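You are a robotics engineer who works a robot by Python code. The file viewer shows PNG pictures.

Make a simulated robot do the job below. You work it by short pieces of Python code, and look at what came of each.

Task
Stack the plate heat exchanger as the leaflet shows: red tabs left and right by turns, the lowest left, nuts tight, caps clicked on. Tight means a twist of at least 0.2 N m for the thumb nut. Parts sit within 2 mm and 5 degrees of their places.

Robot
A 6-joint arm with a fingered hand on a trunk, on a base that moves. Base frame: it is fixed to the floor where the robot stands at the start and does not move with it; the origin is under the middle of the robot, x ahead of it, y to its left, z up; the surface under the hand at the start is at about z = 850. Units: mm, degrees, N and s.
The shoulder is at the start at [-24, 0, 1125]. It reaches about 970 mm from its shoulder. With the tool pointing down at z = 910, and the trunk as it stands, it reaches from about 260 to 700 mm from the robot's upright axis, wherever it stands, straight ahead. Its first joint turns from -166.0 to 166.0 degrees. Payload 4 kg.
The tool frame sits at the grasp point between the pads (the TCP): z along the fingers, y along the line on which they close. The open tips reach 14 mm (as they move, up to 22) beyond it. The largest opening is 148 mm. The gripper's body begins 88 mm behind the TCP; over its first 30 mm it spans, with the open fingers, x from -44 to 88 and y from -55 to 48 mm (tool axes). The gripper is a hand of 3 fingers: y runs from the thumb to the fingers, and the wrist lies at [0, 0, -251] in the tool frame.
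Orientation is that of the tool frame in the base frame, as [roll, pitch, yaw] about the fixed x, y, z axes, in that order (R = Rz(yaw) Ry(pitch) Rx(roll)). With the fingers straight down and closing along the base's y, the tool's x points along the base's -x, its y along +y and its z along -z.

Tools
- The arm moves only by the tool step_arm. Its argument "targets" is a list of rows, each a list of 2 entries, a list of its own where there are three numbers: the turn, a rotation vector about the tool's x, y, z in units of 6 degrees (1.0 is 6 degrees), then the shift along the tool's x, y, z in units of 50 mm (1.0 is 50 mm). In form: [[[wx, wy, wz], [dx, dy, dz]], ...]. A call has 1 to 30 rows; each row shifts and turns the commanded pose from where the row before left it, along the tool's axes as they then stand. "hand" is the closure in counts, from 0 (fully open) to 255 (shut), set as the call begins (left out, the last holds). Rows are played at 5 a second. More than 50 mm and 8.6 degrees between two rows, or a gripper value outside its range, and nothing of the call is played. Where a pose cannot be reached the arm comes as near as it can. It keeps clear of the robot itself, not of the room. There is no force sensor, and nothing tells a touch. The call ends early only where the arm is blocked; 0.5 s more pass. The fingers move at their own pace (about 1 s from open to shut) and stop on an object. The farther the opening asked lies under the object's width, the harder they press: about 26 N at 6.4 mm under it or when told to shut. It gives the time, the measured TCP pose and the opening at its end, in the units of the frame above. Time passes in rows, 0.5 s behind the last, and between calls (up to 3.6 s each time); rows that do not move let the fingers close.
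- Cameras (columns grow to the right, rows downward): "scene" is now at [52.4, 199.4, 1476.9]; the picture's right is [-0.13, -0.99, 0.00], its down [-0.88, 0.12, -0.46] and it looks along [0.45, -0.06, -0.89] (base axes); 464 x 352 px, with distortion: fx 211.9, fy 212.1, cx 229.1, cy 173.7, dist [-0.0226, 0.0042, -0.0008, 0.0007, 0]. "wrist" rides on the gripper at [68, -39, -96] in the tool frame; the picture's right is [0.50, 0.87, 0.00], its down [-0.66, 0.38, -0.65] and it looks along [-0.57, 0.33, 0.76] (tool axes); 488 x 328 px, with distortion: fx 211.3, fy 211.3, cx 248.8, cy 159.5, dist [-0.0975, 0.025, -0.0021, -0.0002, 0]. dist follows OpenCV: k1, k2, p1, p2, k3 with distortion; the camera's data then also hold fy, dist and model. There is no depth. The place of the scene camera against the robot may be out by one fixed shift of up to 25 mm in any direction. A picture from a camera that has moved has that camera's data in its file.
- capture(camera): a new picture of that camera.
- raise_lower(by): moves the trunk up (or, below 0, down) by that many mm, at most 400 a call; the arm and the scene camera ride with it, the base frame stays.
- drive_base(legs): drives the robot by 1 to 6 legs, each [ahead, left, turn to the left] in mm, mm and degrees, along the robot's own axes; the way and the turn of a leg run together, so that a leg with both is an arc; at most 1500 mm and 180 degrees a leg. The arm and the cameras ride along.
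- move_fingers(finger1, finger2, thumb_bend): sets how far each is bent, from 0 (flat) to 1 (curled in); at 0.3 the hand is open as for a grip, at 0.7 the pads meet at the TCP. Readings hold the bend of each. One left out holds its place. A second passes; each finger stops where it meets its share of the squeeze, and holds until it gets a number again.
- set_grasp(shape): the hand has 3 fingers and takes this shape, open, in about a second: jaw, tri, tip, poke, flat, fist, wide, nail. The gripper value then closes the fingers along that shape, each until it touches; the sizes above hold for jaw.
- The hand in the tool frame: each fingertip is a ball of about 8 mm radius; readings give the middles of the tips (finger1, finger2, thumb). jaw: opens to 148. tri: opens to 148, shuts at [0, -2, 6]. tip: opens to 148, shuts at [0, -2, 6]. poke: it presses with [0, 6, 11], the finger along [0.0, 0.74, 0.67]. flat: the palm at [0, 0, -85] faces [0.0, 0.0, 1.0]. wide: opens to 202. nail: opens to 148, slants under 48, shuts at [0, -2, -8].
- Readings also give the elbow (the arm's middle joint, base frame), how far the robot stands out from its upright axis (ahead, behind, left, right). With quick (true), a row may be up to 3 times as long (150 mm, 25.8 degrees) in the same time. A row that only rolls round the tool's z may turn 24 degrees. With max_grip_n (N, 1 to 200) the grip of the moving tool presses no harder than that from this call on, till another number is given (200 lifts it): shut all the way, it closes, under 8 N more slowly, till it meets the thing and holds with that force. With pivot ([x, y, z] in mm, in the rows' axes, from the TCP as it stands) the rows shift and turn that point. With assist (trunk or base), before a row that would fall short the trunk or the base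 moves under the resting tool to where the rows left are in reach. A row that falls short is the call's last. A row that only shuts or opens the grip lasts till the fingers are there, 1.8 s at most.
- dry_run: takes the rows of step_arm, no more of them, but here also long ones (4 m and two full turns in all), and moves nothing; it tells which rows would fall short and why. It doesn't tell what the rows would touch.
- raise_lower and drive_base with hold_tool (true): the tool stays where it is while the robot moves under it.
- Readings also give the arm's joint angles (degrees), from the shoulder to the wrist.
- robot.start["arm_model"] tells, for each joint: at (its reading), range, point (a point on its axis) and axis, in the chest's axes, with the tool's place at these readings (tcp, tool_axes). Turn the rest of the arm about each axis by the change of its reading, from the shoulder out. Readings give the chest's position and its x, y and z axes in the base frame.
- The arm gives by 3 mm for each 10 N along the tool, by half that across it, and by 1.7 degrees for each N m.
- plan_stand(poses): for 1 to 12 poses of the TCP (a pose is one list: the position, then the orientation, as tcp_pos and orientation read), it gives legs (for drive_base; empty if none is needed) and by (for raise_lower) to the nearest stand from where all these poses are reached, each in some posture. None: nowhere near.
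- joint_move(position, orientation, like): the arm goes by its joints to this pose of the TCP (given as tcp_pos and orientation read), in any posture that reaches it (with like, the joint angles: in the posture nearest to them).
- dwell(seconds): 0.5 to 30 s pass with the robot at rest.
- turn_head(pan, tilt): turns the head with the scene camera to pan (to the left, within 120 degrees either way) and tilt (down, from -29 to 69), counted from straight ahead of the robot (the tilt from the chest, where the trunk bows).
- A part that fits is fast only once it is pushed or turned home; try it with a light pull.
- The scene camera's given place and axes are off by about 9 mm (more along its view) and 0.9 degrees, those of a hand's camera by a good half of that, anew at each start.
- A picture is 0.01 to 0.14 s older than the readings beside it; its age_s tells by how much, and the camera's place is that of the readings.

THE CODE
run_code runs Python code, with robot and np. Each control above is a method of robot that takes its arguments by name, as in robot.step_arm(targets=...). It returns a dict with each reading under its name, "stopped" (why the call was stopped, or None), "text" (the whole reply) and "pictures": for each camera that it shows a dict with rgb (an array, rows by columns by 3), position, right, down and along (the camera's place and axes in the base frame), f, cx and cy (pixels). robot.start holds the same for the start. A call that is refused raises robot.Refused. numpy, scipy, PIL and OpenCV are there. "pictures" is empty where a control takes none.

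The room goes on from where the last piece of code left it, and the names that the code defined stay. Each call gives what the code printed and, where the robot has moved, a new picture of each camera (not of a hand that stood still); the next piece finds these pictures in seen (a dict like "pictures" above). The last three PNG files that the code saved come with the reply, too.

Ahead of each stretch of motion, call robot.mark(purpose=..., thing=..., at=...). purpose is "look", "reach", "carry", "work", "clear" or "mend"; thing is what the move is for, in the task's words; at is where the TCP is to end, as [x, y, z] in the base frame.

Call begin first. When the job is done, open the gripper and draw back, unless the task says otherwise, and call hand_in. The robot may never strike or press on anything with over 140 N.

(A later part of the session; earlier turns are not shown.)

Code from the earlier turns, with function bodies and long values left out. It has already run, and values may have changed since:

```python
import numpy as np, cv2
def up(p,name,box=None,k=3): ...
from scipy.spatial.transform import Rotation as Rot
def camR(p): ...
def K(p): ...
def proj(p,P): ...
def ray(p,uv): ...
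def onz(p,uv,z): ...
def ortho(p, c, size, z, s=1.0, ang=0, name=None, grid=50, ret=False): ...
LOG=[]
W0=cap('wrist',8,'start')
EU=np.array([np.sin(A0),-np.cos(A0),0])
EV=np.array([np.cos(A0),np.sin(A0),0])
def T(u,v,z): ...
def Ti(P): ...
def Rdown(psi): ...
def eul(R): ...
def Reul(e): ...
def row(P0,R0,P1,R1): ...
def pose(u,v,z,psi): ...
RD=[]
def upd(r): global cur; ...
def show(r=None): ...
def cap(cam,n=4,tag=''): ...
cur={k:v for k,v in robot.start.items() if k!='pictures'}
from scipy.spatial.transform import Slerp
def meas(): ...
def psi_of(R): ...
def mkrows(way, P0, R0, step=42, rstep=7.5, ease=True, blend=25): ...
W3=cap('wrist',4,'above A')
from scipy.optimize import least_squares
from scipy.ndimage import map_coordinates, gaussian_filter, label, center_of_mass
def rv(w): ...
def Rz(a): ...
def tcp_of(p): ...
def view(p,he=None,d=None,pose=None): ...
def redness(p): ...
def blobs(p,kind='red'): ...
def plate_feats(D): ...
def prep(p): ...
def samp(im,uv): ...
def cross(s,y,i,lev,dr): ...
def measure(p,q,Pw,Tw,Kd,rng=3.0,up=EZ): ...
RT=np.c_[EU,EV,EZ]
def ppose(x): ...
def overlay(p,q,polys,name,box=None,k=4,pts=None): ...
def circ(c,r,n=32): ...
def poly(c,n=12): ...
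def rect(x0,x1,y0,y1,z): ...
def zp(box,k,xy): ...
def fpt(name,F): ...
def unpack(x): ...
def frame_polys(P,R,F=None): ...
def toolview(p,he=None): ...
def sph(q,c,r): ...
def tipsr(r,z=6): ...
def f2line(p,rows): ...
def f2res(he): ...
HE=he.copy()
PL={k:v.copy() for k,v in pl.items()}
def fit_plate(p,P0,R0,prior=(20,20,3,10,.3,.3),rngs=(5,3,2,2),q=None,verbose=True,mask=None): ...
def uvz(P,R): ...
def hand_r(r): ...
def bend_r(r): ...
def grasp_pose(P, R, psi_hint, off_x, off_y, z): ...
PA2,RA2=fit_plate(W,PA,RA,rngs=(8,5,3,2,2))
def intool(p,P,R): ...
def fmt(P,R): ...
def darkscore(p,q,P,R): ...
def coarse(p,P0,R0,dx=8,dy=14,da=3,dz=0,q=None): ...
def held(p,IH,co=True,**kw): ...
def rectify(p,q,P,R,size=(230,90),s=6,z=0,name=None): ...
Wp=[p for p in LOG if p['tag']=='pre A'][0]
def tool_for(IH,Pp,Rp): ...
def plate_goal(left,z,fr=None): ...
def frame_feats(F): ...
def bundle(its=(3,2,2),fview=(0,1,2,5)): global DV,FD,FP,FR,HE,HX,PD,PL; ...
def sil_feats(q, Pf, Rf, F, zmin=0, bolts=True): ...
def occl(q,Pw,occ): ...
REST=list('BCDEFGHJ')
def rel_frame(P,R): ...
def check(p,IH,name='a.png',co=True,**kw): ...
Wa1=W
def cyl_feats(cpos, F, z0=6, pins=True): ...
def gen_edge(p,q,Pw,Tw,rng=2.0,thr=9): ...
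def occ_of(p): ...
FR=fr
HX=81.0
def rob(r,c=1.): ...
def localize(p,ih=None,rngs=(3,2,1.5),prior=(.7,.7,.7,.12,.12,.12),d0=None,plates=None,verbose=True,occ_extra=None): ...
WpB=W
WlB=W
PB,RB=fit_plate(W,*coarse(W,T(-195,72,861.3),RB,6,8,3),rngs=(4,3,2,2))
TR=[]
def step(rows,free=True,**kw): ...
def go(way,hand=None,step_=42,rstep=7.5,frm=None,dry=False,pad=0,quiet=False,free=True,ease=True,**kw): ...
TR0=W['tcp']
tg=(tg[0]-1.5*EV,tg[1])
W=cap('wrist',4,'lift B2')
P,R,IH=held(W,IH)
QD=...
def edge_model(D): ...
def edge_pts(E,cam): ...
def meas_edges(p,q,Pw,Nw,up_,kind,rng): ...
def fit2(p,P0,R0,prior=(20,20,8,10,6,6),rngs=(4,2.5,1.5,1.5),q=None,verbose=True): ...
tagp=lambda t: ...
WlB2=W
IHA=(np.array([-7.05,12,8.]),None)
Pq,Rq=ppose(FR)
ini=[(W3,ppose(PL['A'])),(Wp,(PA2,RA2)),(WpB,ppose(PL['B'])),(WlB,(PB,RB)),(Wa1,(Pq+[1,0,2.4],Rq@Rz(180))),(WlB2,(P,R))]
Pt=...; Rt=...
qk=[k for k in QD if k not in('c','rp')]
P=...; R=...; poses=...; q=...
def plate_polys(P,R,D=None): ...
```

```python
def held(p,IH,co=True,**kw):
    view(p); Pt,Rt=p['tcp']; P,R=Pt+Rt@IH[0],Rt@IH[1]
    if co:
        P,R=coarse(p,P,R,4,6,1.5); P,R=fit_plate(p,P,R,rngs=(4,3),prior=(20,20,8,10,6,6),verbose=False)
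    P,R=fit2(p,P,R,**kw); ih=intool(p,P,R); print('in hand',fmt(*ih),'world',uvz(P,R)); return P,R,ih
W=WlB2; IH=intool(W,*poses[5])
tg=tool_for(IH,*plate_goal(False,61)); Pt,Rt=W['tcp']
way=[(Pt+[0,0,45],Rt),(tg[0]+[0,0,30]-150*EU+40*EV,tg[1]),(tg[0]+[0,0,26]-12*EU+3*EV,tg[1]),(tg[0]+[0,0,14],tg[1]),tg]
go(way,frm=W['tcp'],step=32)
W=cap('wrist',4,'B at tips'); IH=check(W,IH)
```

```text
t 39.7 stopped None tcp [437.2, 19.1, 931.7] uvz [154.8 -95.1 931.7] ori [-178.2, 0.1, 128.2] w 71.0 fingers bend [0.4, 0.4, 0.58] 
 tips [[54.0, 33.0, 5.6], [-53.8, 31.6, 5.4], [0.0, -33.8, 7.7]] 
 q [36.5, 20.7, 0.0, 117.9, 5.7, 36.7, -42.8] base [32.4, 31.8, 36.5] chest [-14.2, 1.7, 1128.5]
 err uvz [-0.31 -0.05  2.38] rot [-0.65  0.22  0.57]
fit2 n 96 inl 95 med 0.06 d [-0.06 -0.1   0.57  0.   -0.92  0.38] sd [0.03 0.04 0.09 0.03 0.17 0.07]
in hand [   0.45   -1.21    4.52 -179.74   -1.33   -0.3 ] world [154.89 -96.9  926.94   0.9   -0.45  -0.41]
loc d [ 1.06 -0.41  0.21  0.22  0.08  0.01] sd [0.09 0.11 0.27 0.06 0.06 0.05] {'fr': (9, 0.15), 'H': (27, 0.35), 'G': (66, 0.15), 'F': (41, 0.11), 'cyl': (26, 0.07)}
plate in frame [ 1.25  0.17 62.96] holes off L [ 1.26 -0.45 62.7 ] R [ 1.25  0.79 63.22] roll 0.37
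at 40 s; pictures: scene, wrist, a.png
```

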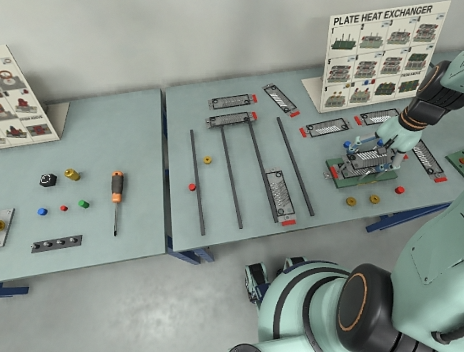

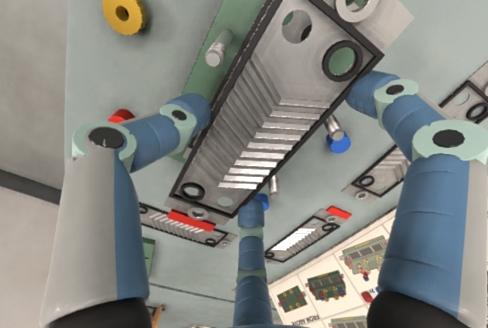

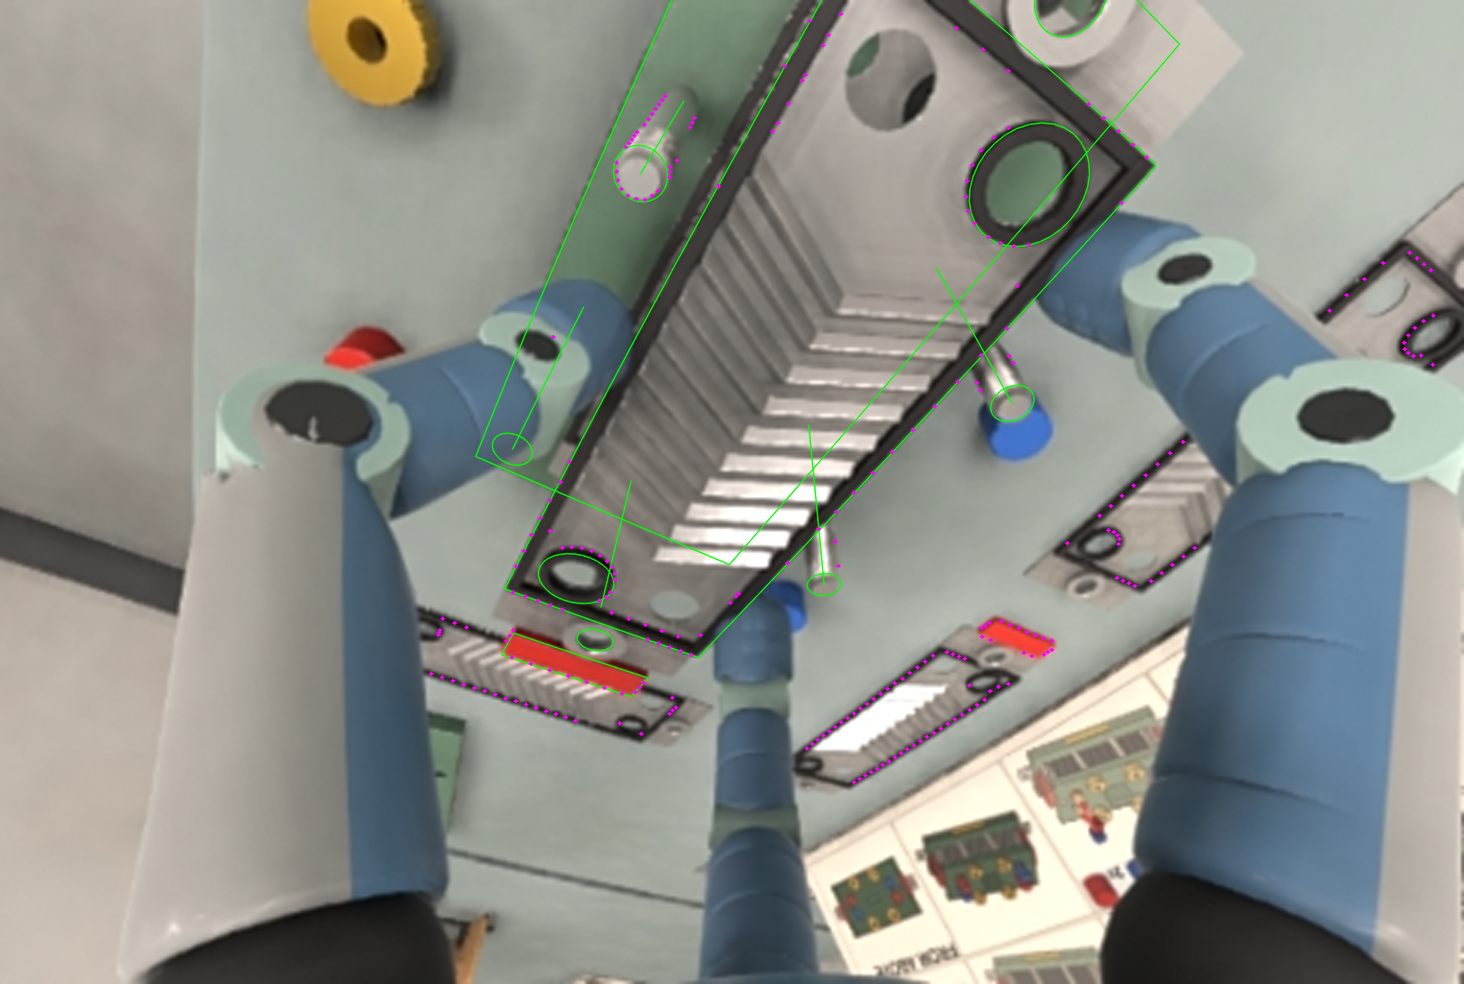

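```python
def insert(W,IH,left,zend,fine=5,coarse_=12):
    a=tool_for(IH,*plate_goal(left,58.5)); b=tool_for(IH,*plate_goal(left,44)); c=tool_for(IH,*plate_goal(left,zend)); P0,R0=W['loc']
    rows=mkrows([a],P0,R0,step=4,rstep=1,ease=False)+mkrows([b],*a,step=fine,ease=False)
    if zend<43: rows+=mkrows([c],*b,step=coarse_,ease=False)
    r=step(rows); show(); return c
tg=insert(W,IH,False,12.0)
W=cap('wrist',4,'B down'); IH=check(W,IH,co=False)
```

```text
t 41.8 stopped None tcp [438.0, 19.8, 881.3] uvz [154.7 -94.1 881.3] ori [-178.8, -0.3, 127.6] w 71.0 fingers bend [0.4, 0.4, 0.58] 
 tips [[54.0, 33.0, 5.6], [-53.8, 31.6, 5.4], [0.0, -33.8, 7.7]] 
 q [36.2, 26.8, 0.0, 119.1, 8.3, 29.4, -44.6] base [32.5, 31.8, 36.5] chest [-14.1, 1.7, 1128.5]
fit2 n 75 inl 74 med 0.06 d [ 0.01 -0.04  0.02  0.02 -0.05  0.07] sd [0.03 0.04 0.1  0.04 0.18 0.08]
in hand [   0.44   -1.25    4.51 -179.76   -1.28   -0.23] world [153.6  -95.98 876.75   0.32   0.07   0.06]
loc d [ 0.14 -0.8   0.    0.2   0.02  0.01] sd [0.05 0.06 0.23 0.06 0.06 0.05] {'fr': (11, 0.48), 'H': (21, 0.11), 'G': (58, 0.23), 'F': (9, 0.1), 'cyl': (86, 0.11)}
plate in frame [-0.27  0.13 12.56] holes off L [-0.27  0.34 12.9 ] R [-0.27 -0.07 12.22] roll -0.18
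at 42 s; pictures: scene, wrist, a.png
```

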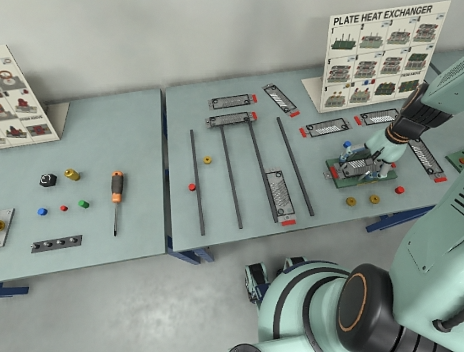

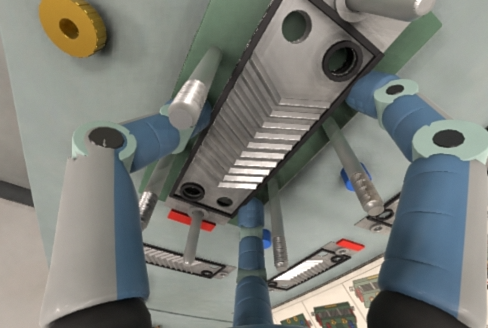

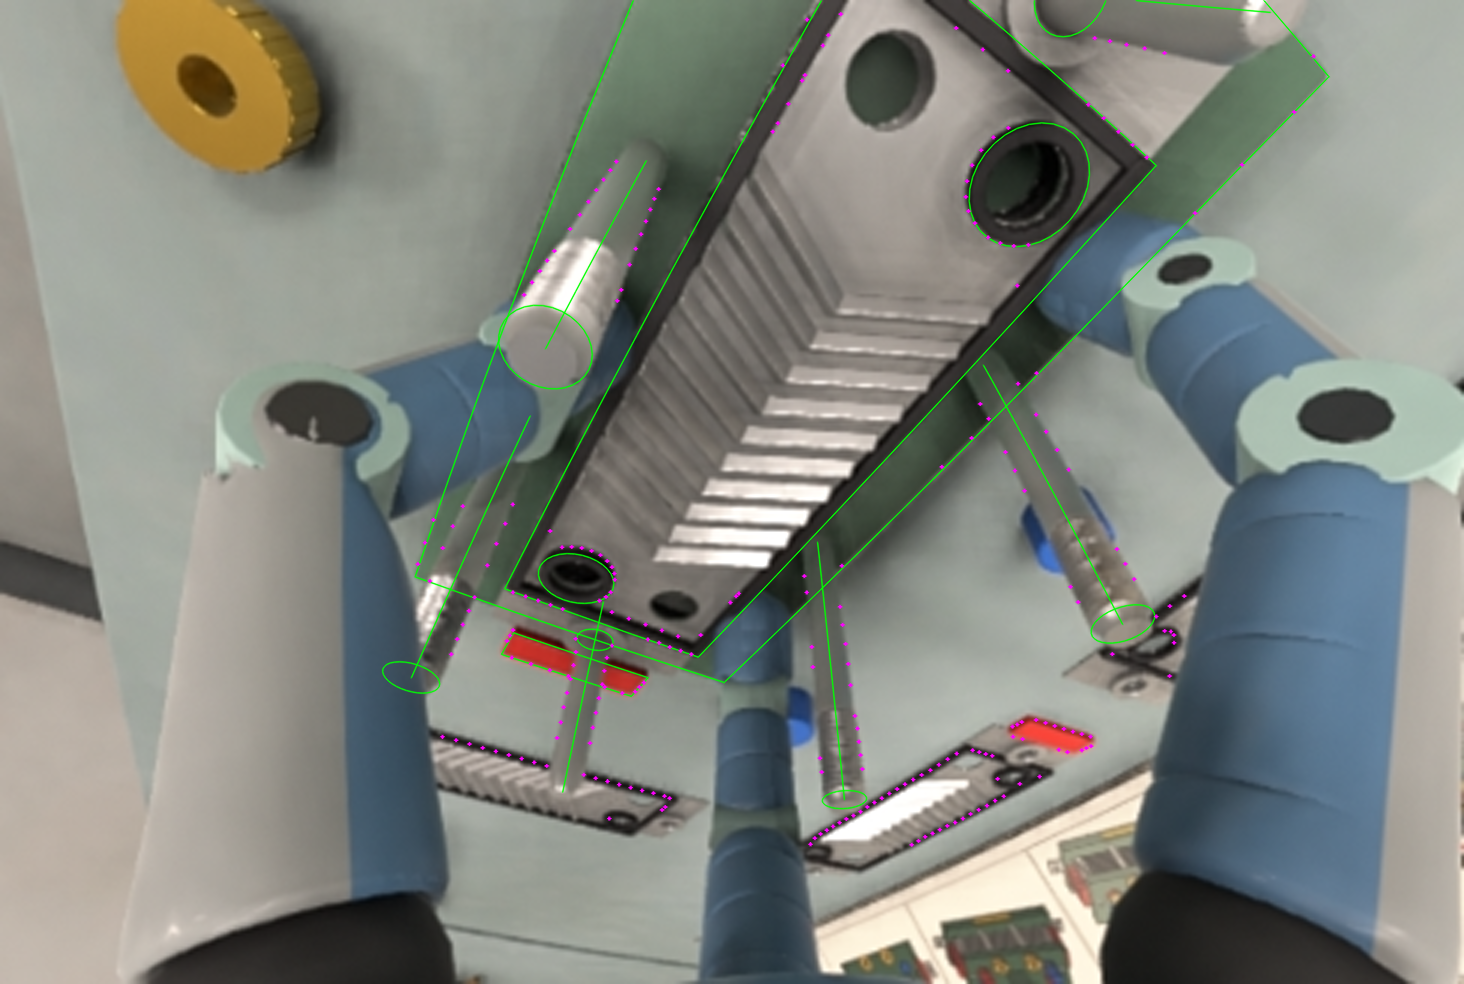

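```python
robot.mark(purpose='clear',thing='second plate',at=list(W['loc'][0]+[0,0,75]))
r=upd(robot.move_fingers(thumb_bend=0.485)); show()
Pt,Rt=W['loc']; up1=(Pt+3*EV+[0,0,72],Rdown(37.5))
go([(Pt+3*EV+[0,0,1],Rt),(Pt+3*EV+[0,0,12],Rt),up1],frm=W['loc'],step=20)
STACK=6; W=cap('wrist',4,'after B'); localize(W)
def top_plate(W,n,left,name='a.png'):
    Pf,Rf=ppose(FR); q=view(W,HE,W['d']); P,R=fit2(W,Pf+[0,0,1.85+PITCH*(n-1)],Rf@Rz(180 if left else 0),q=q,prior=(2,2,4,2,2,2),rngs=(3,2,1.5)); rel_frame(P,R)
    if name: overlay(W,q,plate_polys(P,R)+frame_polys(*ppose(FR)),name,k=3,pts=W['m'])
PITCH=3.0; top_plate(W,2,False)
```

```text
t 42.7 stopped None tcp [436.8, 20.4, 881.4] uvz [153.5 -94.7 881.4] ori [-179.0, -0.3, 127.7] w 85.0 fingers bend [0.4, 0.4, 0.43] 
 tips [[53.6, 32.4, 5.9], [-53.8, 31.6, 5.4], [0.8, -52.2, 7.5]] 
 q [36.2, 26.7, 0.0, 119.0, 8.4, 29.4, -44.7] base [32.5, 31.8, 36.5] chest [-14.0, 1.8, 1128.5]
t 44.2 stopped None tcp [440.3, 23.0, 953.2] uvz [153.6 -90.3 953.2] ori [-179.8, -0.1, 127.3] w 81.2 fingers bend [0.41, 0.41, 0.48] 
 tips [[54.1, 30.1, 5.5], [-53.8, 29.7, 6.1], [-0.1, -48.6, 5.7]] 
 q [36.7, 17.9, 0.0, 117.9, 7.2, 38.6, -43.0] base [32.5, 31.8, 36.5] chest [-14.1, 1.6, 1128.5]
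 err uvz [-1.2   1.7  -0.03] rot [-0.04  0.22 -0.2 ]
loc d [ 0.37 -0.81 -0.41  0.22 -0.05 -0.04] sd [0.09 0.12 0.2  0.05 0.06 0.04] {'fr': (27, 0.26), 'H': (58, 0.14), 'G': (68, 0.16), 'F': (55, 0.11), 'cyl': (65, 0.2)}
fit2 n 77 inl 77 med 0.05 d [ 0.01 -0.26  1.33  0.   -0.08 -0.07] sd [0.06 0.06 0.24 0.05 0.33 0.18]
plate in frame [ 0.01 -0.26  6.18] holes off L [ 0.01 -0.27  6.08] R [ 0.01 -0.26  6.29] roll 0.08
at 44 s; pictures: scene, wrist, a.png
```

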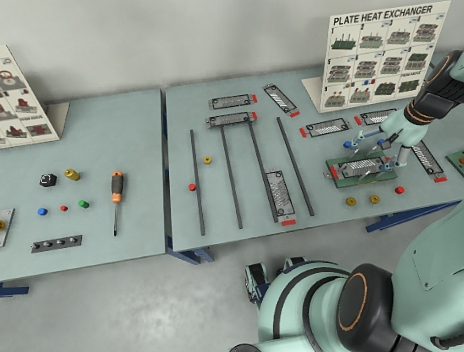

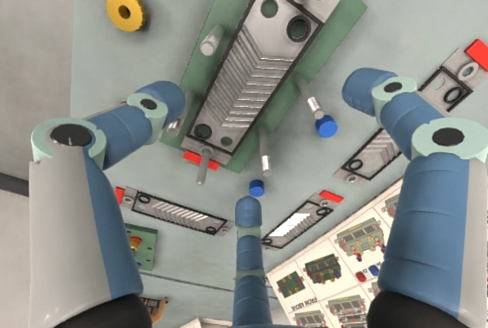

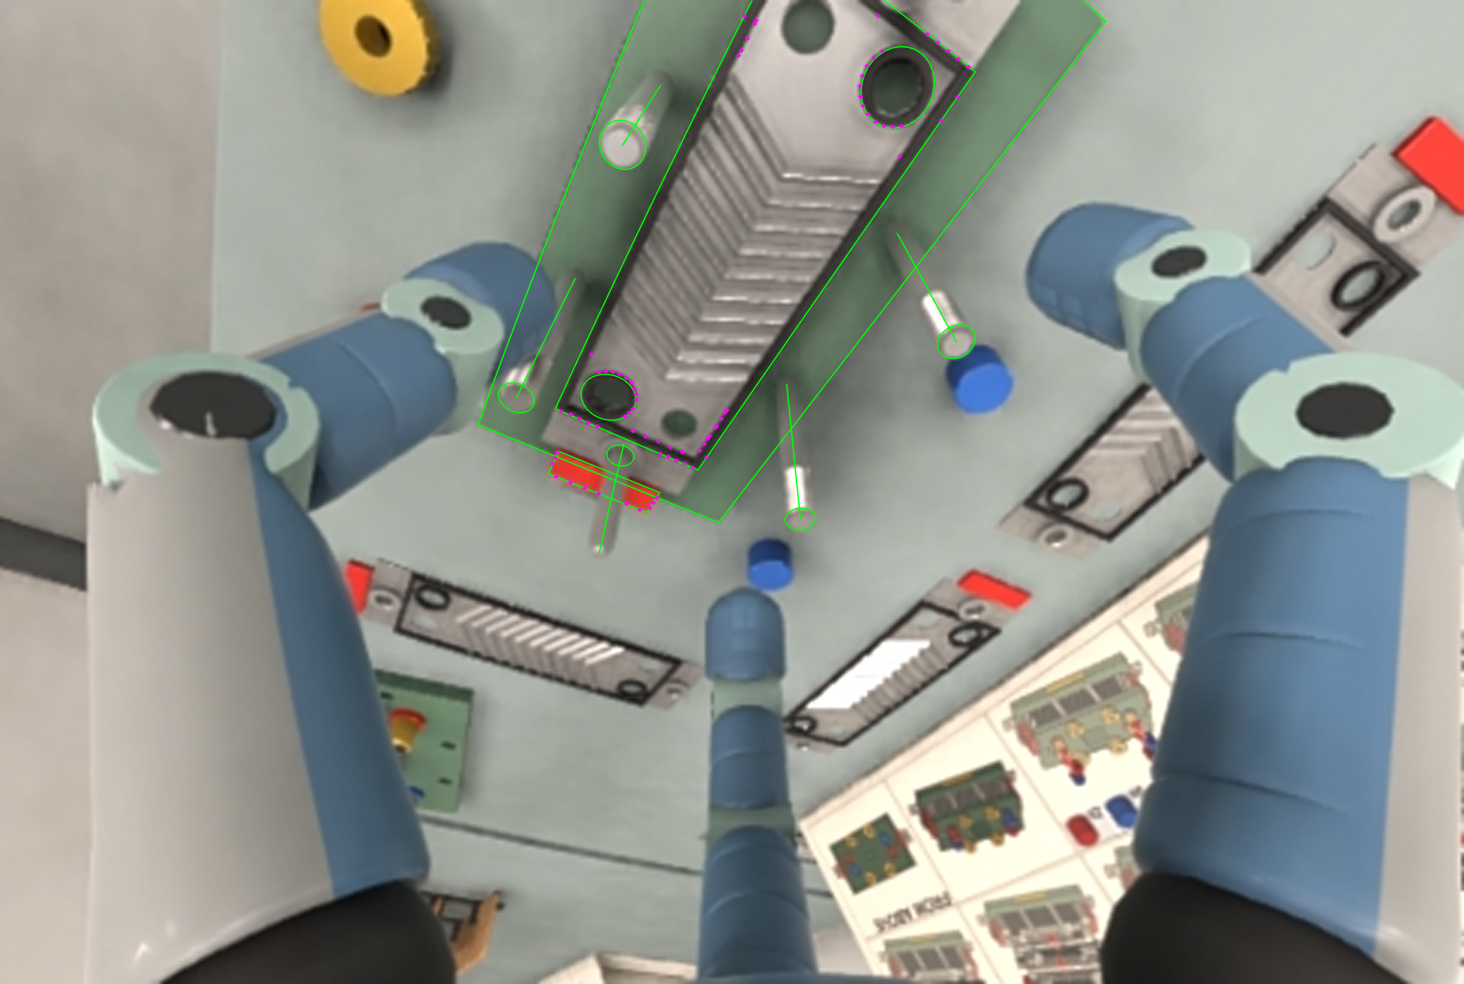

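```python
AM=robot.start['arm_model']; JI=[0,1,3,4,5,6]
def chest(rd=None):
    rd=rd or cur; return np.array(rd['chest position'],float),Rot.from_matrix(np.array(rd['chest axes']).T).as_matrix()
def fk_(q,ch):
    P=np.array(AM['tcp'],float); R=np.array(AM['tool_axes']).T
    for i in JI[::-1]:
        a=np.array(AM['axis'][i]); Q=rv(a/np.linalg.norm(a)*(q[i]-AM['at'][i])); c=np.array(AM['point'][i]); P=c+Q@(P-c); R=Q@R
    return ch[0]+ch[1]@P,ch[1]@R
def perr(A,B): return np.r_[A[0]-B[0],np.degrees(Rot.from_matrix(A[1]@B[1].T).as_rotvec())]
def jac(q,ch):
    f0=fk_(q,ch); J=[]
    for i in JI: q2=np.array(q,float); q2[i]+=.01; J.append(perr(fk_(q2,ch),f0)/.01)
    return np.array(J).T
def ik(pose,q,ch,n=6):
    q=np.array(q,float)
    for _ in range(n):
        e=perr(pose,fk_(q,ch)); dq=np.linalg.solve(jac(q,ch),e); q[JI]+=dq*min(1,25/np.abs(dq).max())
        if np.abs(e).max()<1e-3: break
    return q
def apply(P,R,rows):
    out=[]
    for w,d in rows: P=P+R@(np.array(d)*50); R=R@rv(np.array(w)*6); out.append((P,R))
    return out
CH=(np.array([-14.15,1.65,1128.5]),chest()[1])
for rd in RD[2:]:
    print(perr((np.array(rd['tcp_pos']),Reul(rd['orientation'])),fk_(rd['joint angles'],CH)).round(2))
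P,R=TR0
for t in TR:
    P,R=apply(P,R,t['rows'])[-1]; e=perr((np.array(t['rd']['tcp_pos']),Reul(t['rd']['orientation'])),(P,R)); print('meas-cmd',(RT.T@e[:3]).round(2),(RT.T@e[3:]).round(2),t['rd']['joint angles'])
```

```text
[-0.08 -1.57  1.37  0.03  0.03  0.01]
[ 0.61 -0.62  0.11 -0.09  0.07  0.05]
[ 0.84 -0.92 -0.1  -0.05 -0.08 -0.04]
[ 0.26 -1.31  0.48 -0.04 -0.02  0.09]
[-0.02 -1.43  0.35 -0.    0.02 -0.  ]
[ 0.41 -1.01 -0.61  0.   -0.06  0.07]
[-0.25 -0.9  -0.66  0.01 -0.05  0.07]
[ 0.27 -1.19  0.34  0.01  0.1  -0.03]
[-0.53 -1.04  0.39 -0.1  -0.06  0.06]
[ 0.78 -1.22  0.73 -0.08 -0.13  0.07]
[ 0.89 -1.21  0.46  0.09  0.2  -0.08]
[ 1.82 -1.82  1.34 -0.04 -0.01 -0.06]
[-0.52 -1.1   0.24 -0.07  0.02 -0.06]
[ 0.31  0.03  0.7  -0.04  0.    0.08]
[ 1.97  0.07  1.31  0.03 -0.06  0.03]
[ 1.97  0.17  1.41  0.03 -0.06  0.03]
[ 0.82 -1.64  0.58 -0.04 -0.    0.08]
[ 0.35 -1.6   1.05  0.01  0.09 -0.01]
[ 0.72 -1.13  1.25  0.02 -0.03 -0.01]
[ 0.32 -0.58  1.12  0.   -0.06 -0.03]
[ 0.51 -1.49  0.68  0.08  0.01  0.01]
[-0.47 -0.07  1.21 -0.08  0.06  0.02]
[ 2.3  -0.63  1.43 -0.07 -0.06 -0.  ]
[-0.29 -0.33  0.46 -0.   -0.01  0.07]
[ 1.55 -1.01  1.66  0.01 -0.08  0.12]
meas-cmd [ 0.28 -0.01 -0.21] [ 0.19  0.11 -0.12] [-11.2, 36.0, 0.0, 100.2, -2.5, 36.1, 8.7]
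meas-cmd [ 0.6   0.76 -0.71] [ 0.29  0.12 -0.12] [-11.2, 34.3, 0.0, 100.1, -2.4, 37.9, 8.6]
meas-cmd [-0.67 -0.48 -0.34] [-0.28 -0.31  0.41] [36.5, 20.7, 0.0, 117.9, 5.7, 36.7, -42.8]
meas-cmd [0.55 0.62 0.22] [-0.06 -0.09  0.24] [36.2, 26.8, 0.0, 119.1, 8.3, 29.4, -44.6]
meas-cmd [-0.52  1.33  0.12] [-0.16  0.19  0.01] [36.7, 17.9, 0.0, 117.9, 7.2, 38.6, -43.0]
at 44 s; pictures: none, as the robot has not moved
```

```python
def cmd_est():
    if not TR: return TR0
    def f(x):
        P,R=TR0[0]+x[:3],rv(x[3:])@TR0[1]; r=[x/[1,1,1,.3,.3,.3]]
        for t in TR:
            P,R=apply(P,R,t['rows'])[-1]
            if t['free']: r.append(perr((np.array(t['rd']['tcp_pos']),Reul(t['rd']['orientation'])),(P,R))/[1,1,1,.3,.3,.3])
        f.last=(P,R); return np.concatenate(r)
    s=least_squares(f,np.zeros(6)); f(s.x); return f.last
def frm_of(pose,w=.5):
    C=cmd_est(); return pose[0]*w+C[0]*(1-w),Slerp([0,1],Rot.from_matrix([C[1],pose[1]]))(w).as_matrix()
PITCH=4.0; STACK=8; REST.remove('F')
PF,RF=fit2(W,*ppose(PL['F']),q=view(W,HE,W['d']),prior=(5,5,.3,3,.1,.1)); print(uvz(PF,RF))
tg=grasp_pose(PF,RF,37,0,-7.5,884)
way=[(tg[0]+[0,0,66]-60*EV,tg[1]),(tg[0]+[0,0,30]-8*EV,tg[1]),tg]
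robot.mark(purpose='reach',thing='third plate',at=list(tg[0]-[0,0,20]))
go(way,frm=cmd_est(),step=36)
W=cap('wrist',4,'pre F'); view(W); PF,RF=fit2(W,PF,RF,prior=(9,9,5,3,1,1)); print(uvz(PF,RF),Ti(W['tcp'][0]))
overlay(W,view(W),plate_polys(PF,RF),'a.png',k=3,pts=W['m'])
```

```text
fit2 n 104 inl 103 med 0.11 d [-0.   -0.46 -0.25 -0.08 -0.01 -0.03] sd [0.05 0.17 0.15 0.1  0.09 0.08]
[ 113.87   88.7   852.5  -175.22   -0.03   -0.03]
t 46.3 stopped None tcp [564.0, 167.8, 885.6] uvz [112.4  95.6 885.6] ori [-180.0, 0.2, 131.6] w 81.2 fingers bend [0.41, 0.41, 0.48] 
 tips [[54.1, 30.1, 5.5], [-53.8, 29.7, 6.1], [-0.1, -48.6, 5.7]] 
 q [21.2, 40.2, 0.0, 87.4, 3.5, 45.3, -28.8] base [32.4, 31.8, 36.5] chest [-14.4, 1.6, 1128.5]
 err uvz [-0.87 -0.55  1.6 ] rot [-0.15 -0.13 -0.18]
fit2 n 105 inl 105 med 0.06 d [ 0.39  0.33  0.95 -0.01  0.12  0.26] sd [0.04 0.03 0.11 0.04 0.21 0.1 ]
[ 113.51   88.34  853.45 -175.23    0.09    0.23] [112.15742973  95.64332683 885.59681695]
at 46 s; pictures: scene, wrist, a.png
```

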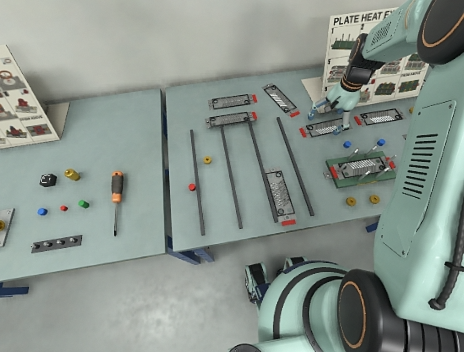

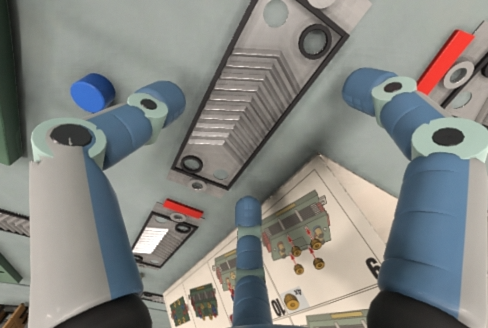

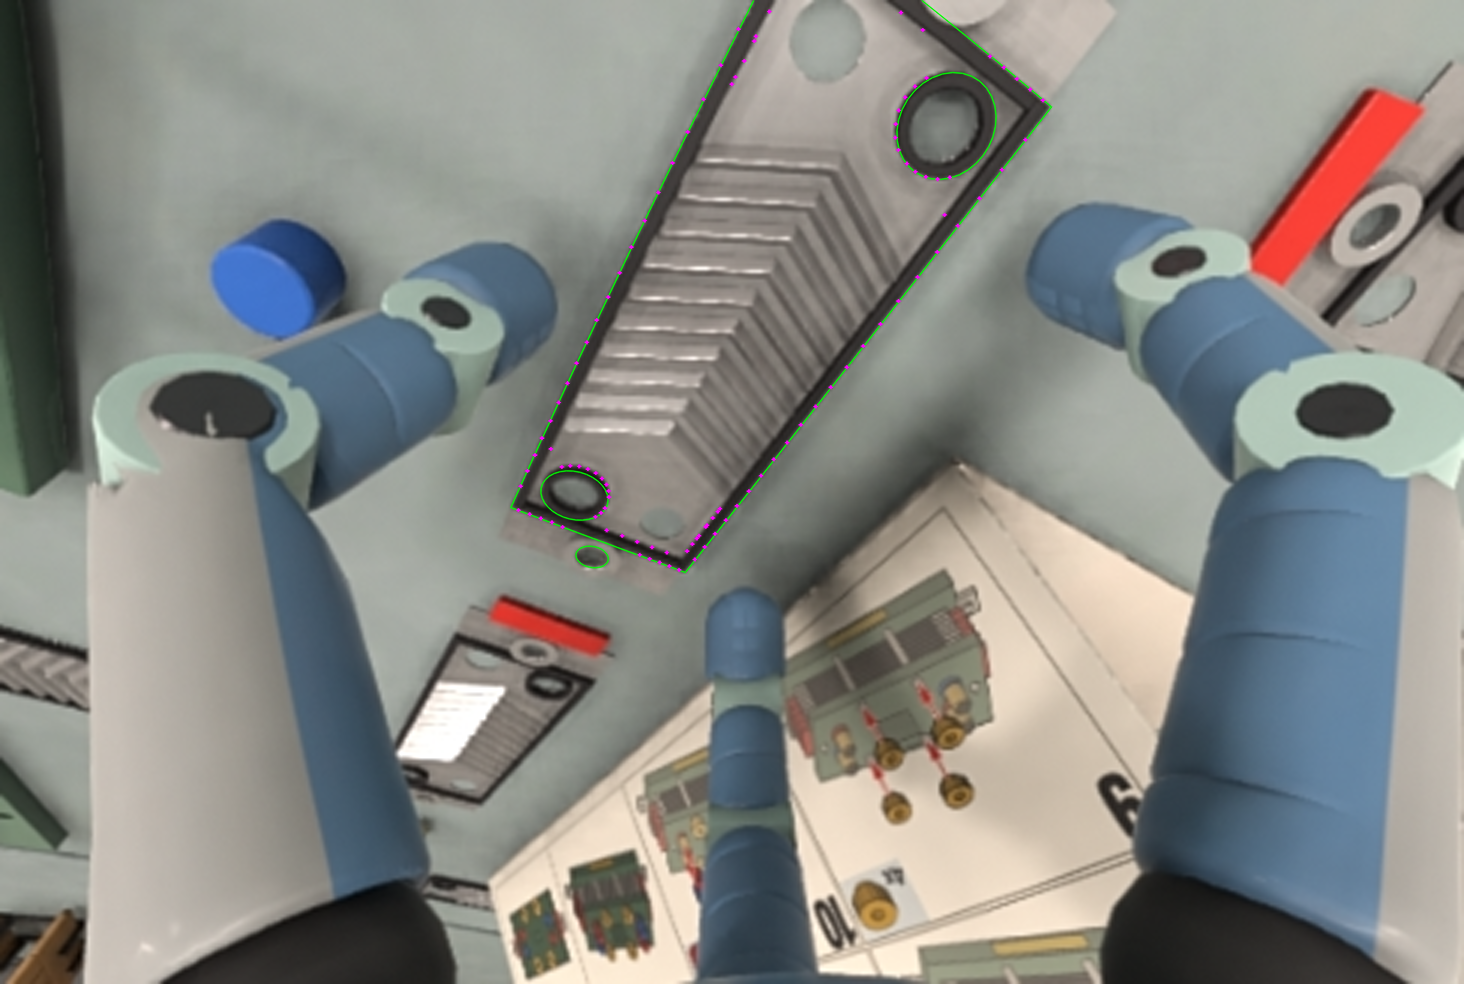

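```python
WpF=W
tg=grasp_pose(PF,RF,37,0,-7.5,PF[2]-2.2+13.8-2.0)
go([(tg[0]+[0,0,7],tg[1]),tg],frm=W['tcp'],step=7,free=False,max_grip_n=20)
W=cap('wrist',4,'touch F'); P,R,IH=held(W,intool(W,PF,RF) if view(W) else None,co=False); print('cmd z',cmd_est()[0][2])
q=view(W); Pt,Rt=W['tcp']
overlay(W,q,plate_polys(P,R)+[sph(q,Pt+Rt@c,8) for c in cur['fingertips']],'a.png',box=(110,20,420,240),k=4.8,pts=W['m'])
im=np.rot90(WpF['rgb'][180:328,150:390],2); up(np.ascontiguousarray(im),'c.png',k=6)
```

```text
t 47.7 stopped None tcp [565.1, 168.3, 863.8] uvz [112.6  96.8 863.8] ori [179.4, -0.1, 132.0] w 79.4 fingers bend [0.41, 0.41, 0.48] 
 tips [[54.1, 30.1, 5.5], [-53.6, 29.1, 6.2], [0.1, -47.2, 5.5]] 
 q [21.4, 42.3, 0.0, 87.4, 4.4, 43.0, -30.3] base [32.4, 31.8, 36.5] chest [-14.1, 1.5, 1130.0]
 err uvz [-0.24  0.99  0.75] rot [ 0.48 -0.38  0.23]
fit2 n 102 inl 102 med 0.05 d [-0.06 -1.02 -0.72 -0.09 -0.2  -0.02] sd [0.04 0.03 0.09 0.04 0.18 0.08]
in hand [ 0.18 -7.53 11.4   0.31 -0.47  0.29] world [ 113.48   89.36  852.72 -175.33   -0.11    0.2 ]
cmd z 861.8183110946845
at 48 s; pictures: scene, wrist, a.png, c.png
```

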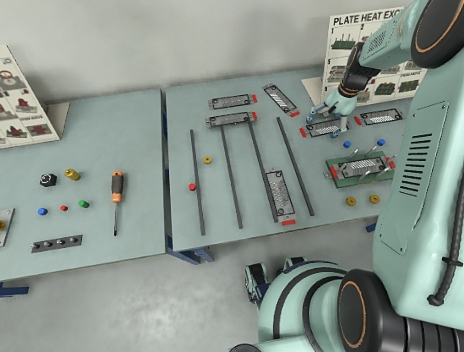

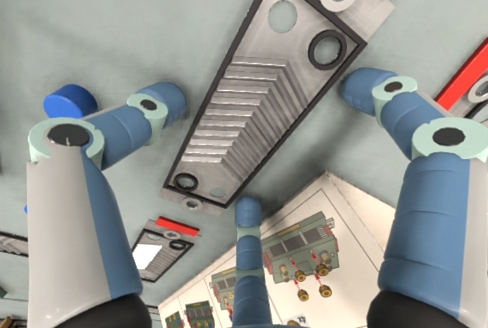

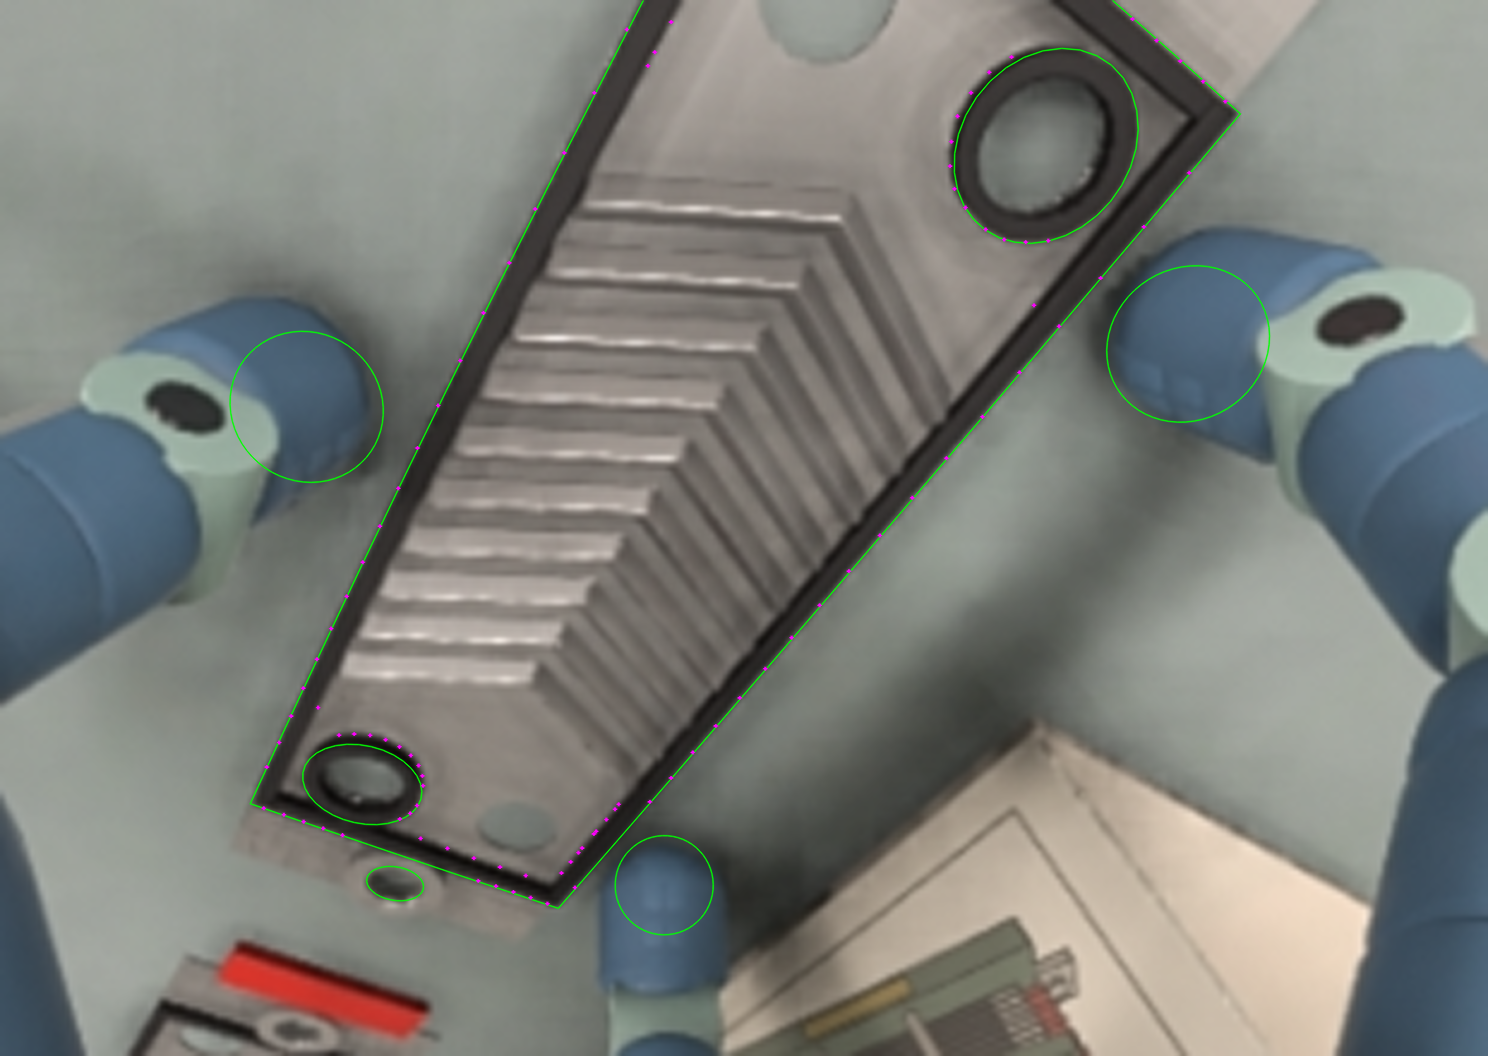

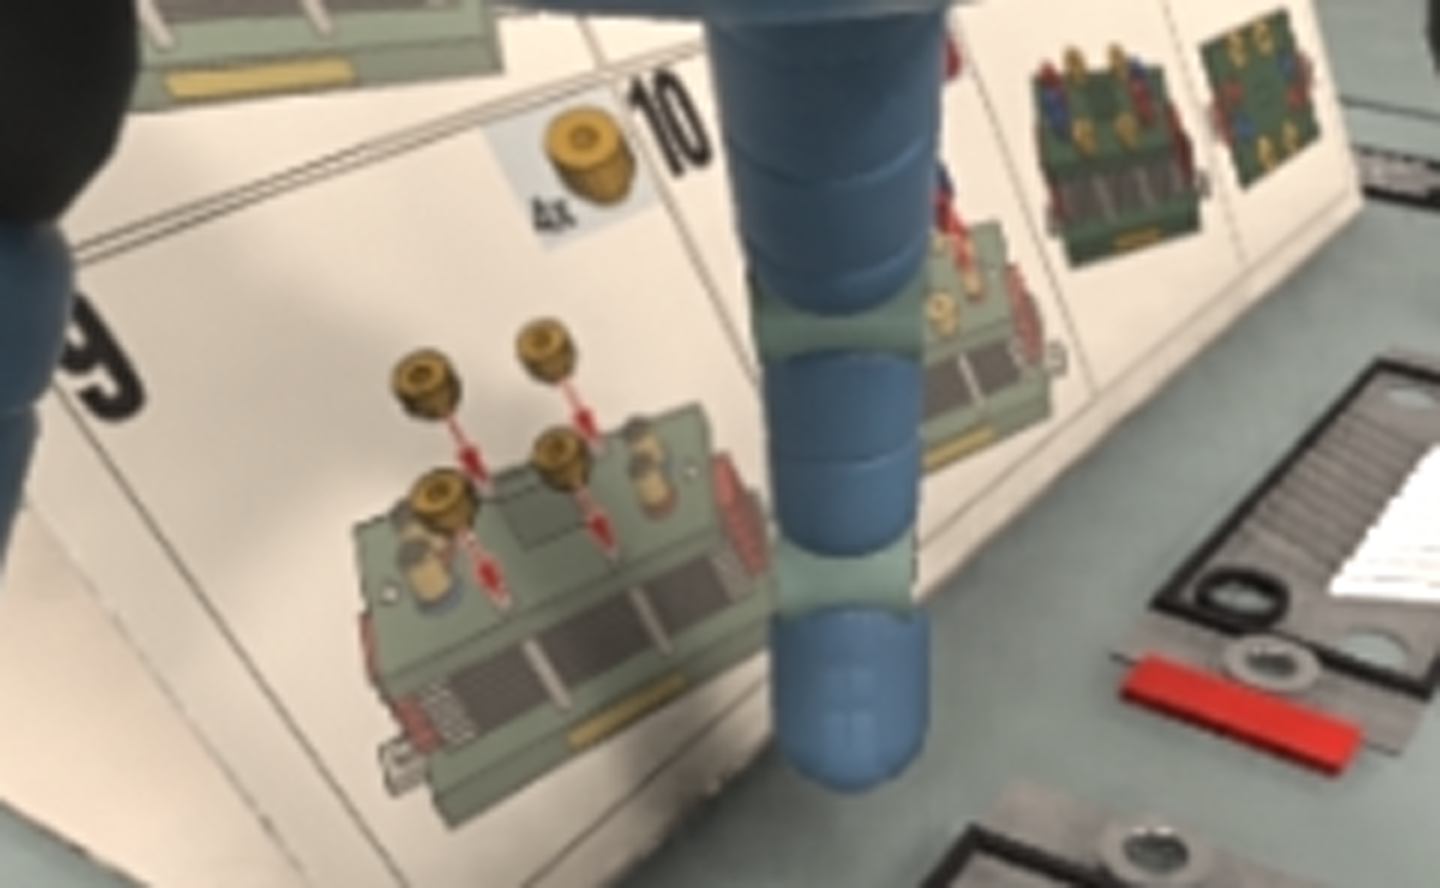

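```python
r=upd(robot.move_fingers(thumb_bend=0.62)); show()
W=cap('wrist',4,'grip F'); P,R,IH=held(W,(IH[0]+[0,4,0],IH[1]))
q=view(W); Pt,Rt=W['tcp']
overlay(W,q,plate_polys(P,R)+[sph(q,Pt+Rt@c,8) for c in cur['fingertips']],'a.png',box=(110,20,420,240),k=4.8,pts=W['m'])
```

```text
t 49.0 stopped None tcp [564.5, 167.2, 864.3] uvz [113.2  95.7 864.3] ori [179.9, 0.0, 132.1] w 62.0 fingers bend [0.39, 0.39, 0.63] 
 tips [[54.0, 35.9, 5.6], [-54.3, 34.8, 4.9], [0.3, -18.8, 4.7]] 
 q [21.4, 42.3, 0.0, 87.2, 4.2, 43.5, -30.1] base [32.5, 31.8, 36.5] chest [-14.4, 1.3, 1130.0]
fit2 n 91 inl 91 med 0.06 d [ 0.05  0.02  0.39 -0.06  0.54 -0.06] sd [0.04 0.04 0.1  0.05 0.17 0.09]
in hand [ 0.42  5.17 12.57  0.46 -0.13  0.32] world [ 112.02  100.74  852.62 -175.44    0.07    0.25]
at 49 s; pictures: scene, wrist, a.png
```

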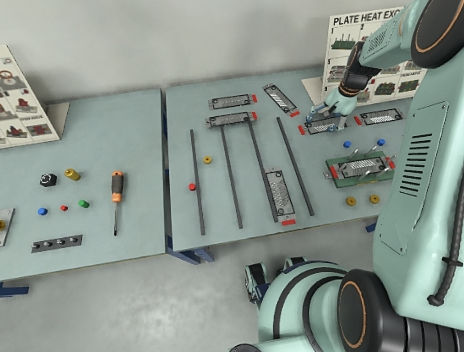

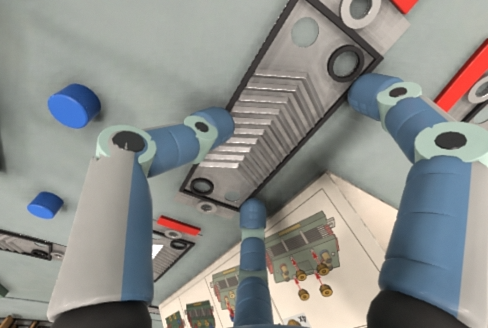

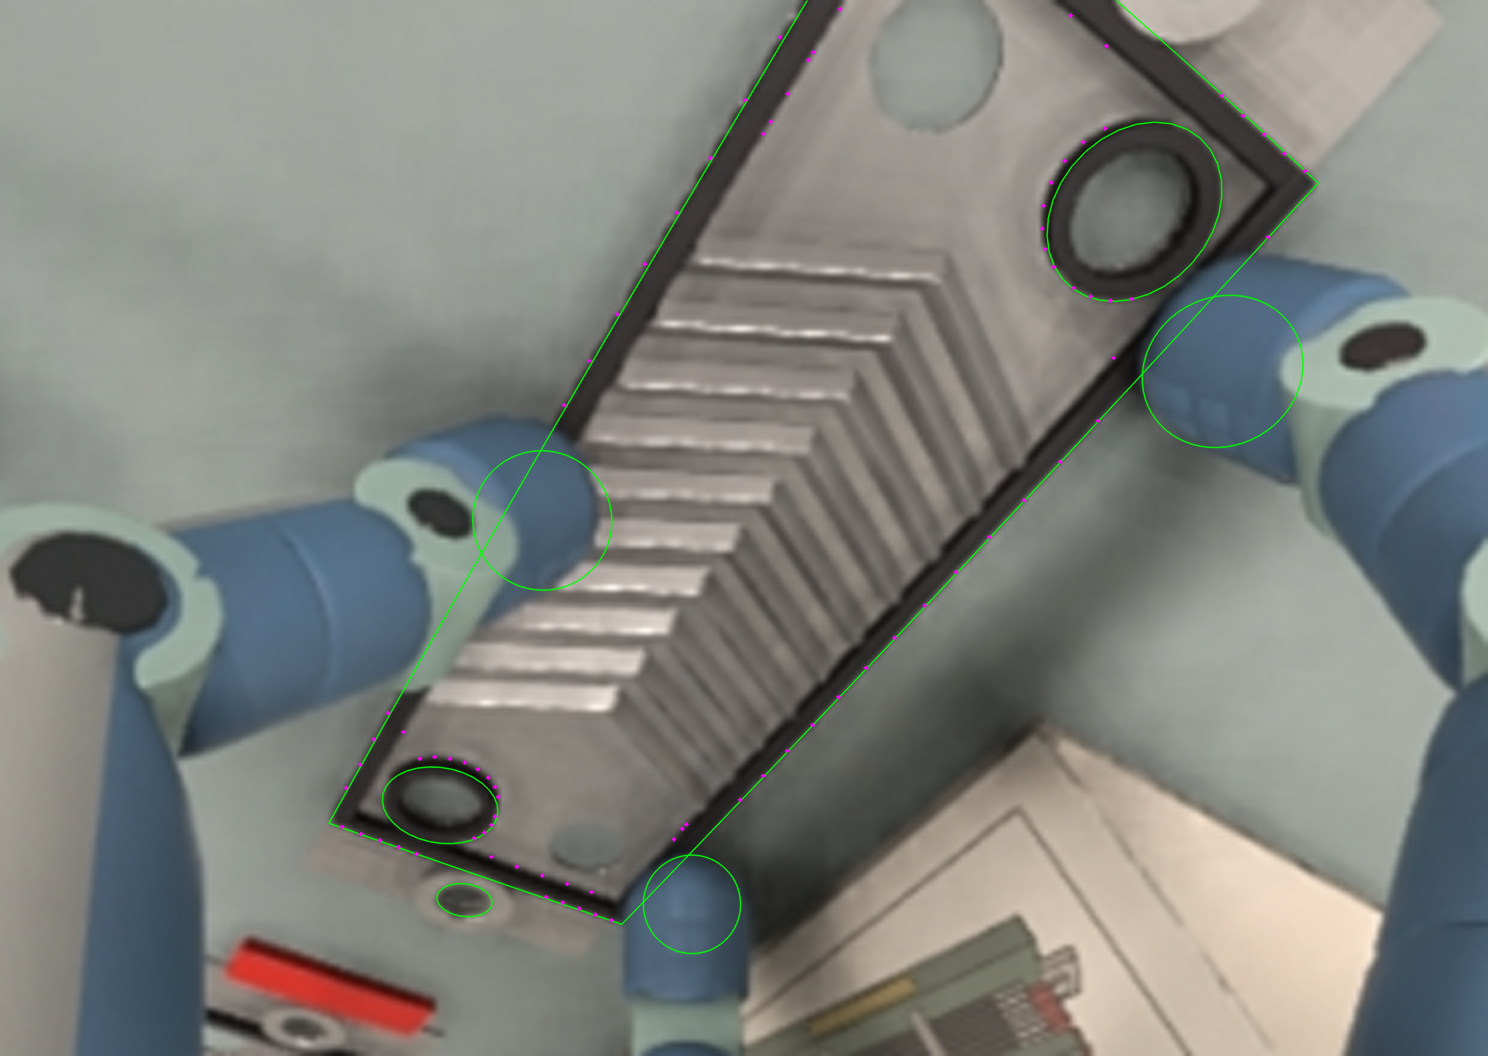

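```python
C=cmd_est()
robot.mark(purpose='carry',thing='third plate',at=list(T(154,-98,885)))
go((C[0]+[0,0,14],C[1]),frm=C,step=4,ease=False)
W=cap('wrist',4,'lift F'); view(W); Pt,Rt=W['tcp']
print('score held',darkscore(W,view(W),Pt+Rt@IH[0],Rt@IH[1]),'left',darkscore(W,view(W),P,R))
```

```text
t 50.2 stopped None tcp [564.9, 167.3, 875.0] uvz [113.3  96.  875. ] ori [179.8, -0.1, 132.1] w 61.6 fingers bend [0.41, 0.41, 0.61] 
 tips [[53.7, 29.7, 5.0], [-53.9, 29.3, 6.3], [0.0, -24.0, 6.0]] 
 q [21.5, 41.3, 0.0, 87.2, 4.3, 44.5, -30.2] base [32.5, 31.8, 36.5] chest [-13.6, 1.6, 1130.0]
 err uvz [-0.47 -0.25 -0.82] rot [-0.   -0.18  0.15]
score held -3.1122236 left -0.13020691
at 50 s; pictures: scene, wrist
```

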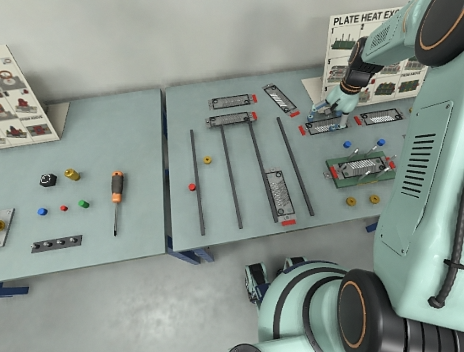

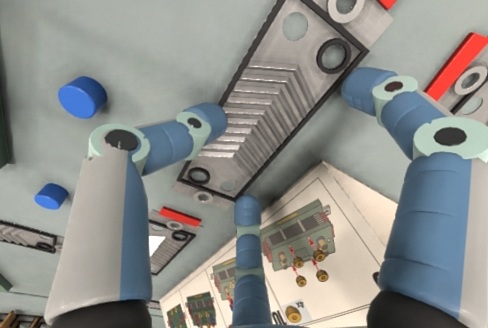

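```python
WlF=W; PF,RF=fit_plate(W,*coarse(W,P,R,8,14,4.5),rngs=(4,3),verbose=False); PF,RF=fit2(W,PF,RF,prior=(9,9,5,3,1,1)); print(uvz(PF,RF),fmt(*intool(W,PF,RF)))
def caps(p):
    prep(p); f=p['rgbf']; mint=((f[...,1]-f[...,0])>10)&((f[...,1]-f[...,2])>4)&(p['g']>105)
    L,n=label(p['g']<85); out=[]
    for i in range(1,n+1):
        m=L==i; a=m.sum()
        if 60<a<1500:
            ring=cv2.dilate(m.astype(np.uint8),np.ones((7,7)))>0; ring&=~(cv2.dilate(m.astype(np.uint8),np.ones((3,3)))>0)
            if mint[ring].mean()>.3: ys,xs=np.nonzero(m); out.append((xs.mean(),ys.mean(),a))
    return np.array(out)
for p in (W0,W3,WpF,tagp('lift B'),WlF,tagp('grip F'),tagp('lift A3')):
    q=toolview(p); c=caps(p); o=[]
    for x_,y_,a in c:
        d=ray(q,[x_,y_])[0]
        if x_<245: nrm=np.array([1.,0,0]); rad=np.array([0,-1.,0]); w=12.5 if a>300 else 10; k='T'
        else: nrm=np.array([.5,-.866,0]); rad=np.array([.866,.5,0]); w=12 if a>300 else 10; k='F'
        t=(w-q['position']@nrm)/(d@nrm); X=q['position']+d*t; o.append((k,int(a),round(X@rad,1),round(X[2],1)))
    print(p['tag'],p['rd']['fingertips'][2],p['rd']['fingertips'][0],[(k,a,float(r_),float(z)) for k,a,r_,z in sorted(o)])
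```

```text
fit2 n 96 inl 96 med 0.05 d [ 0.1   0.07  0.37 -0.07  0.49 -0.01] sd [0.04 0.04 0.11 0.05 0.18 0.1 ]
[ 113.18   97.71  852.32 -175.88    0.15    0.34] [-0.29  1.57 22.4   0.93 -0.28  0.39]
start [-0.3, -81.9, 5.6] [70.8, 41.0, 5.7] [('F', 139, 77.3, -18.0), ('F', 417, 65.4, -50.7), ('T', 133, 78.0, -18.8), ('T', 310, 63.1, -38.3), ('T', 716, 65.0, -50.7)]
above A [0.1, -59.9, 6.3] [52.3, 29.5, 6.0] [('F', 110, 67.4, -16.4), ('F', 408, 65.9, -51.0), ('T', 119, 61.2, -18.7), ('T', 278, 30.4, -73.3), ('T', 767, 67.0, -52.1)]
pre F [-0.1, -48.6, 5.7] [54.1, 30.1, 5.5] [('F', 116, 69.4, -16.4), ('F', 435, 66.7, -51.5), ('T', 112, 54.4, -18.1), ('T', 696, 64.6, -50.4)]
lift B [-0.4, -33.0, 7.3] [55.4, 31.4, 5.9] [('F', 115, 69.5, -17.0), ('F', 422, 66.6, -51.6), ('T', 95, 41.8, -16.3), ('T', 569, 57.3, -46.5)]
lift F [0.0, -24.0, 6.0] [53.7, 29.7, 5.0] [('F', 121, 69.9, -16.2), ('F', 447, 67.2, -51.6), ('T', 88, 35.0, -16.6), ('T', 508, 53.5, -44.9)]
grip F [0.3, -18.8, 4.7] [54.0, 35.9, 5.6] [('F', 111, 69.1, -20.8), ('F', 419, 66.4, -52.8), ('T', 90, 31.6, -17.1), ('T', 493, 51.6, -44.3)]
lift A3 [0.1, -19.1, 3.1] [55.3, 40.8, 4.8] [('F', 111, 68.9, -25.3), ('F', 144, 58.2, -28.9), ('F', 397, 66.0, -54.3), ('F', 687, 58.7, -46.1), ('T', 92, 31.8, -18.5), ('T', 499, 53.0, -44.8), ('T', 1318, 100.7, 17.0)]
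at 50 s; pictures: none, as the robot has not moved
```

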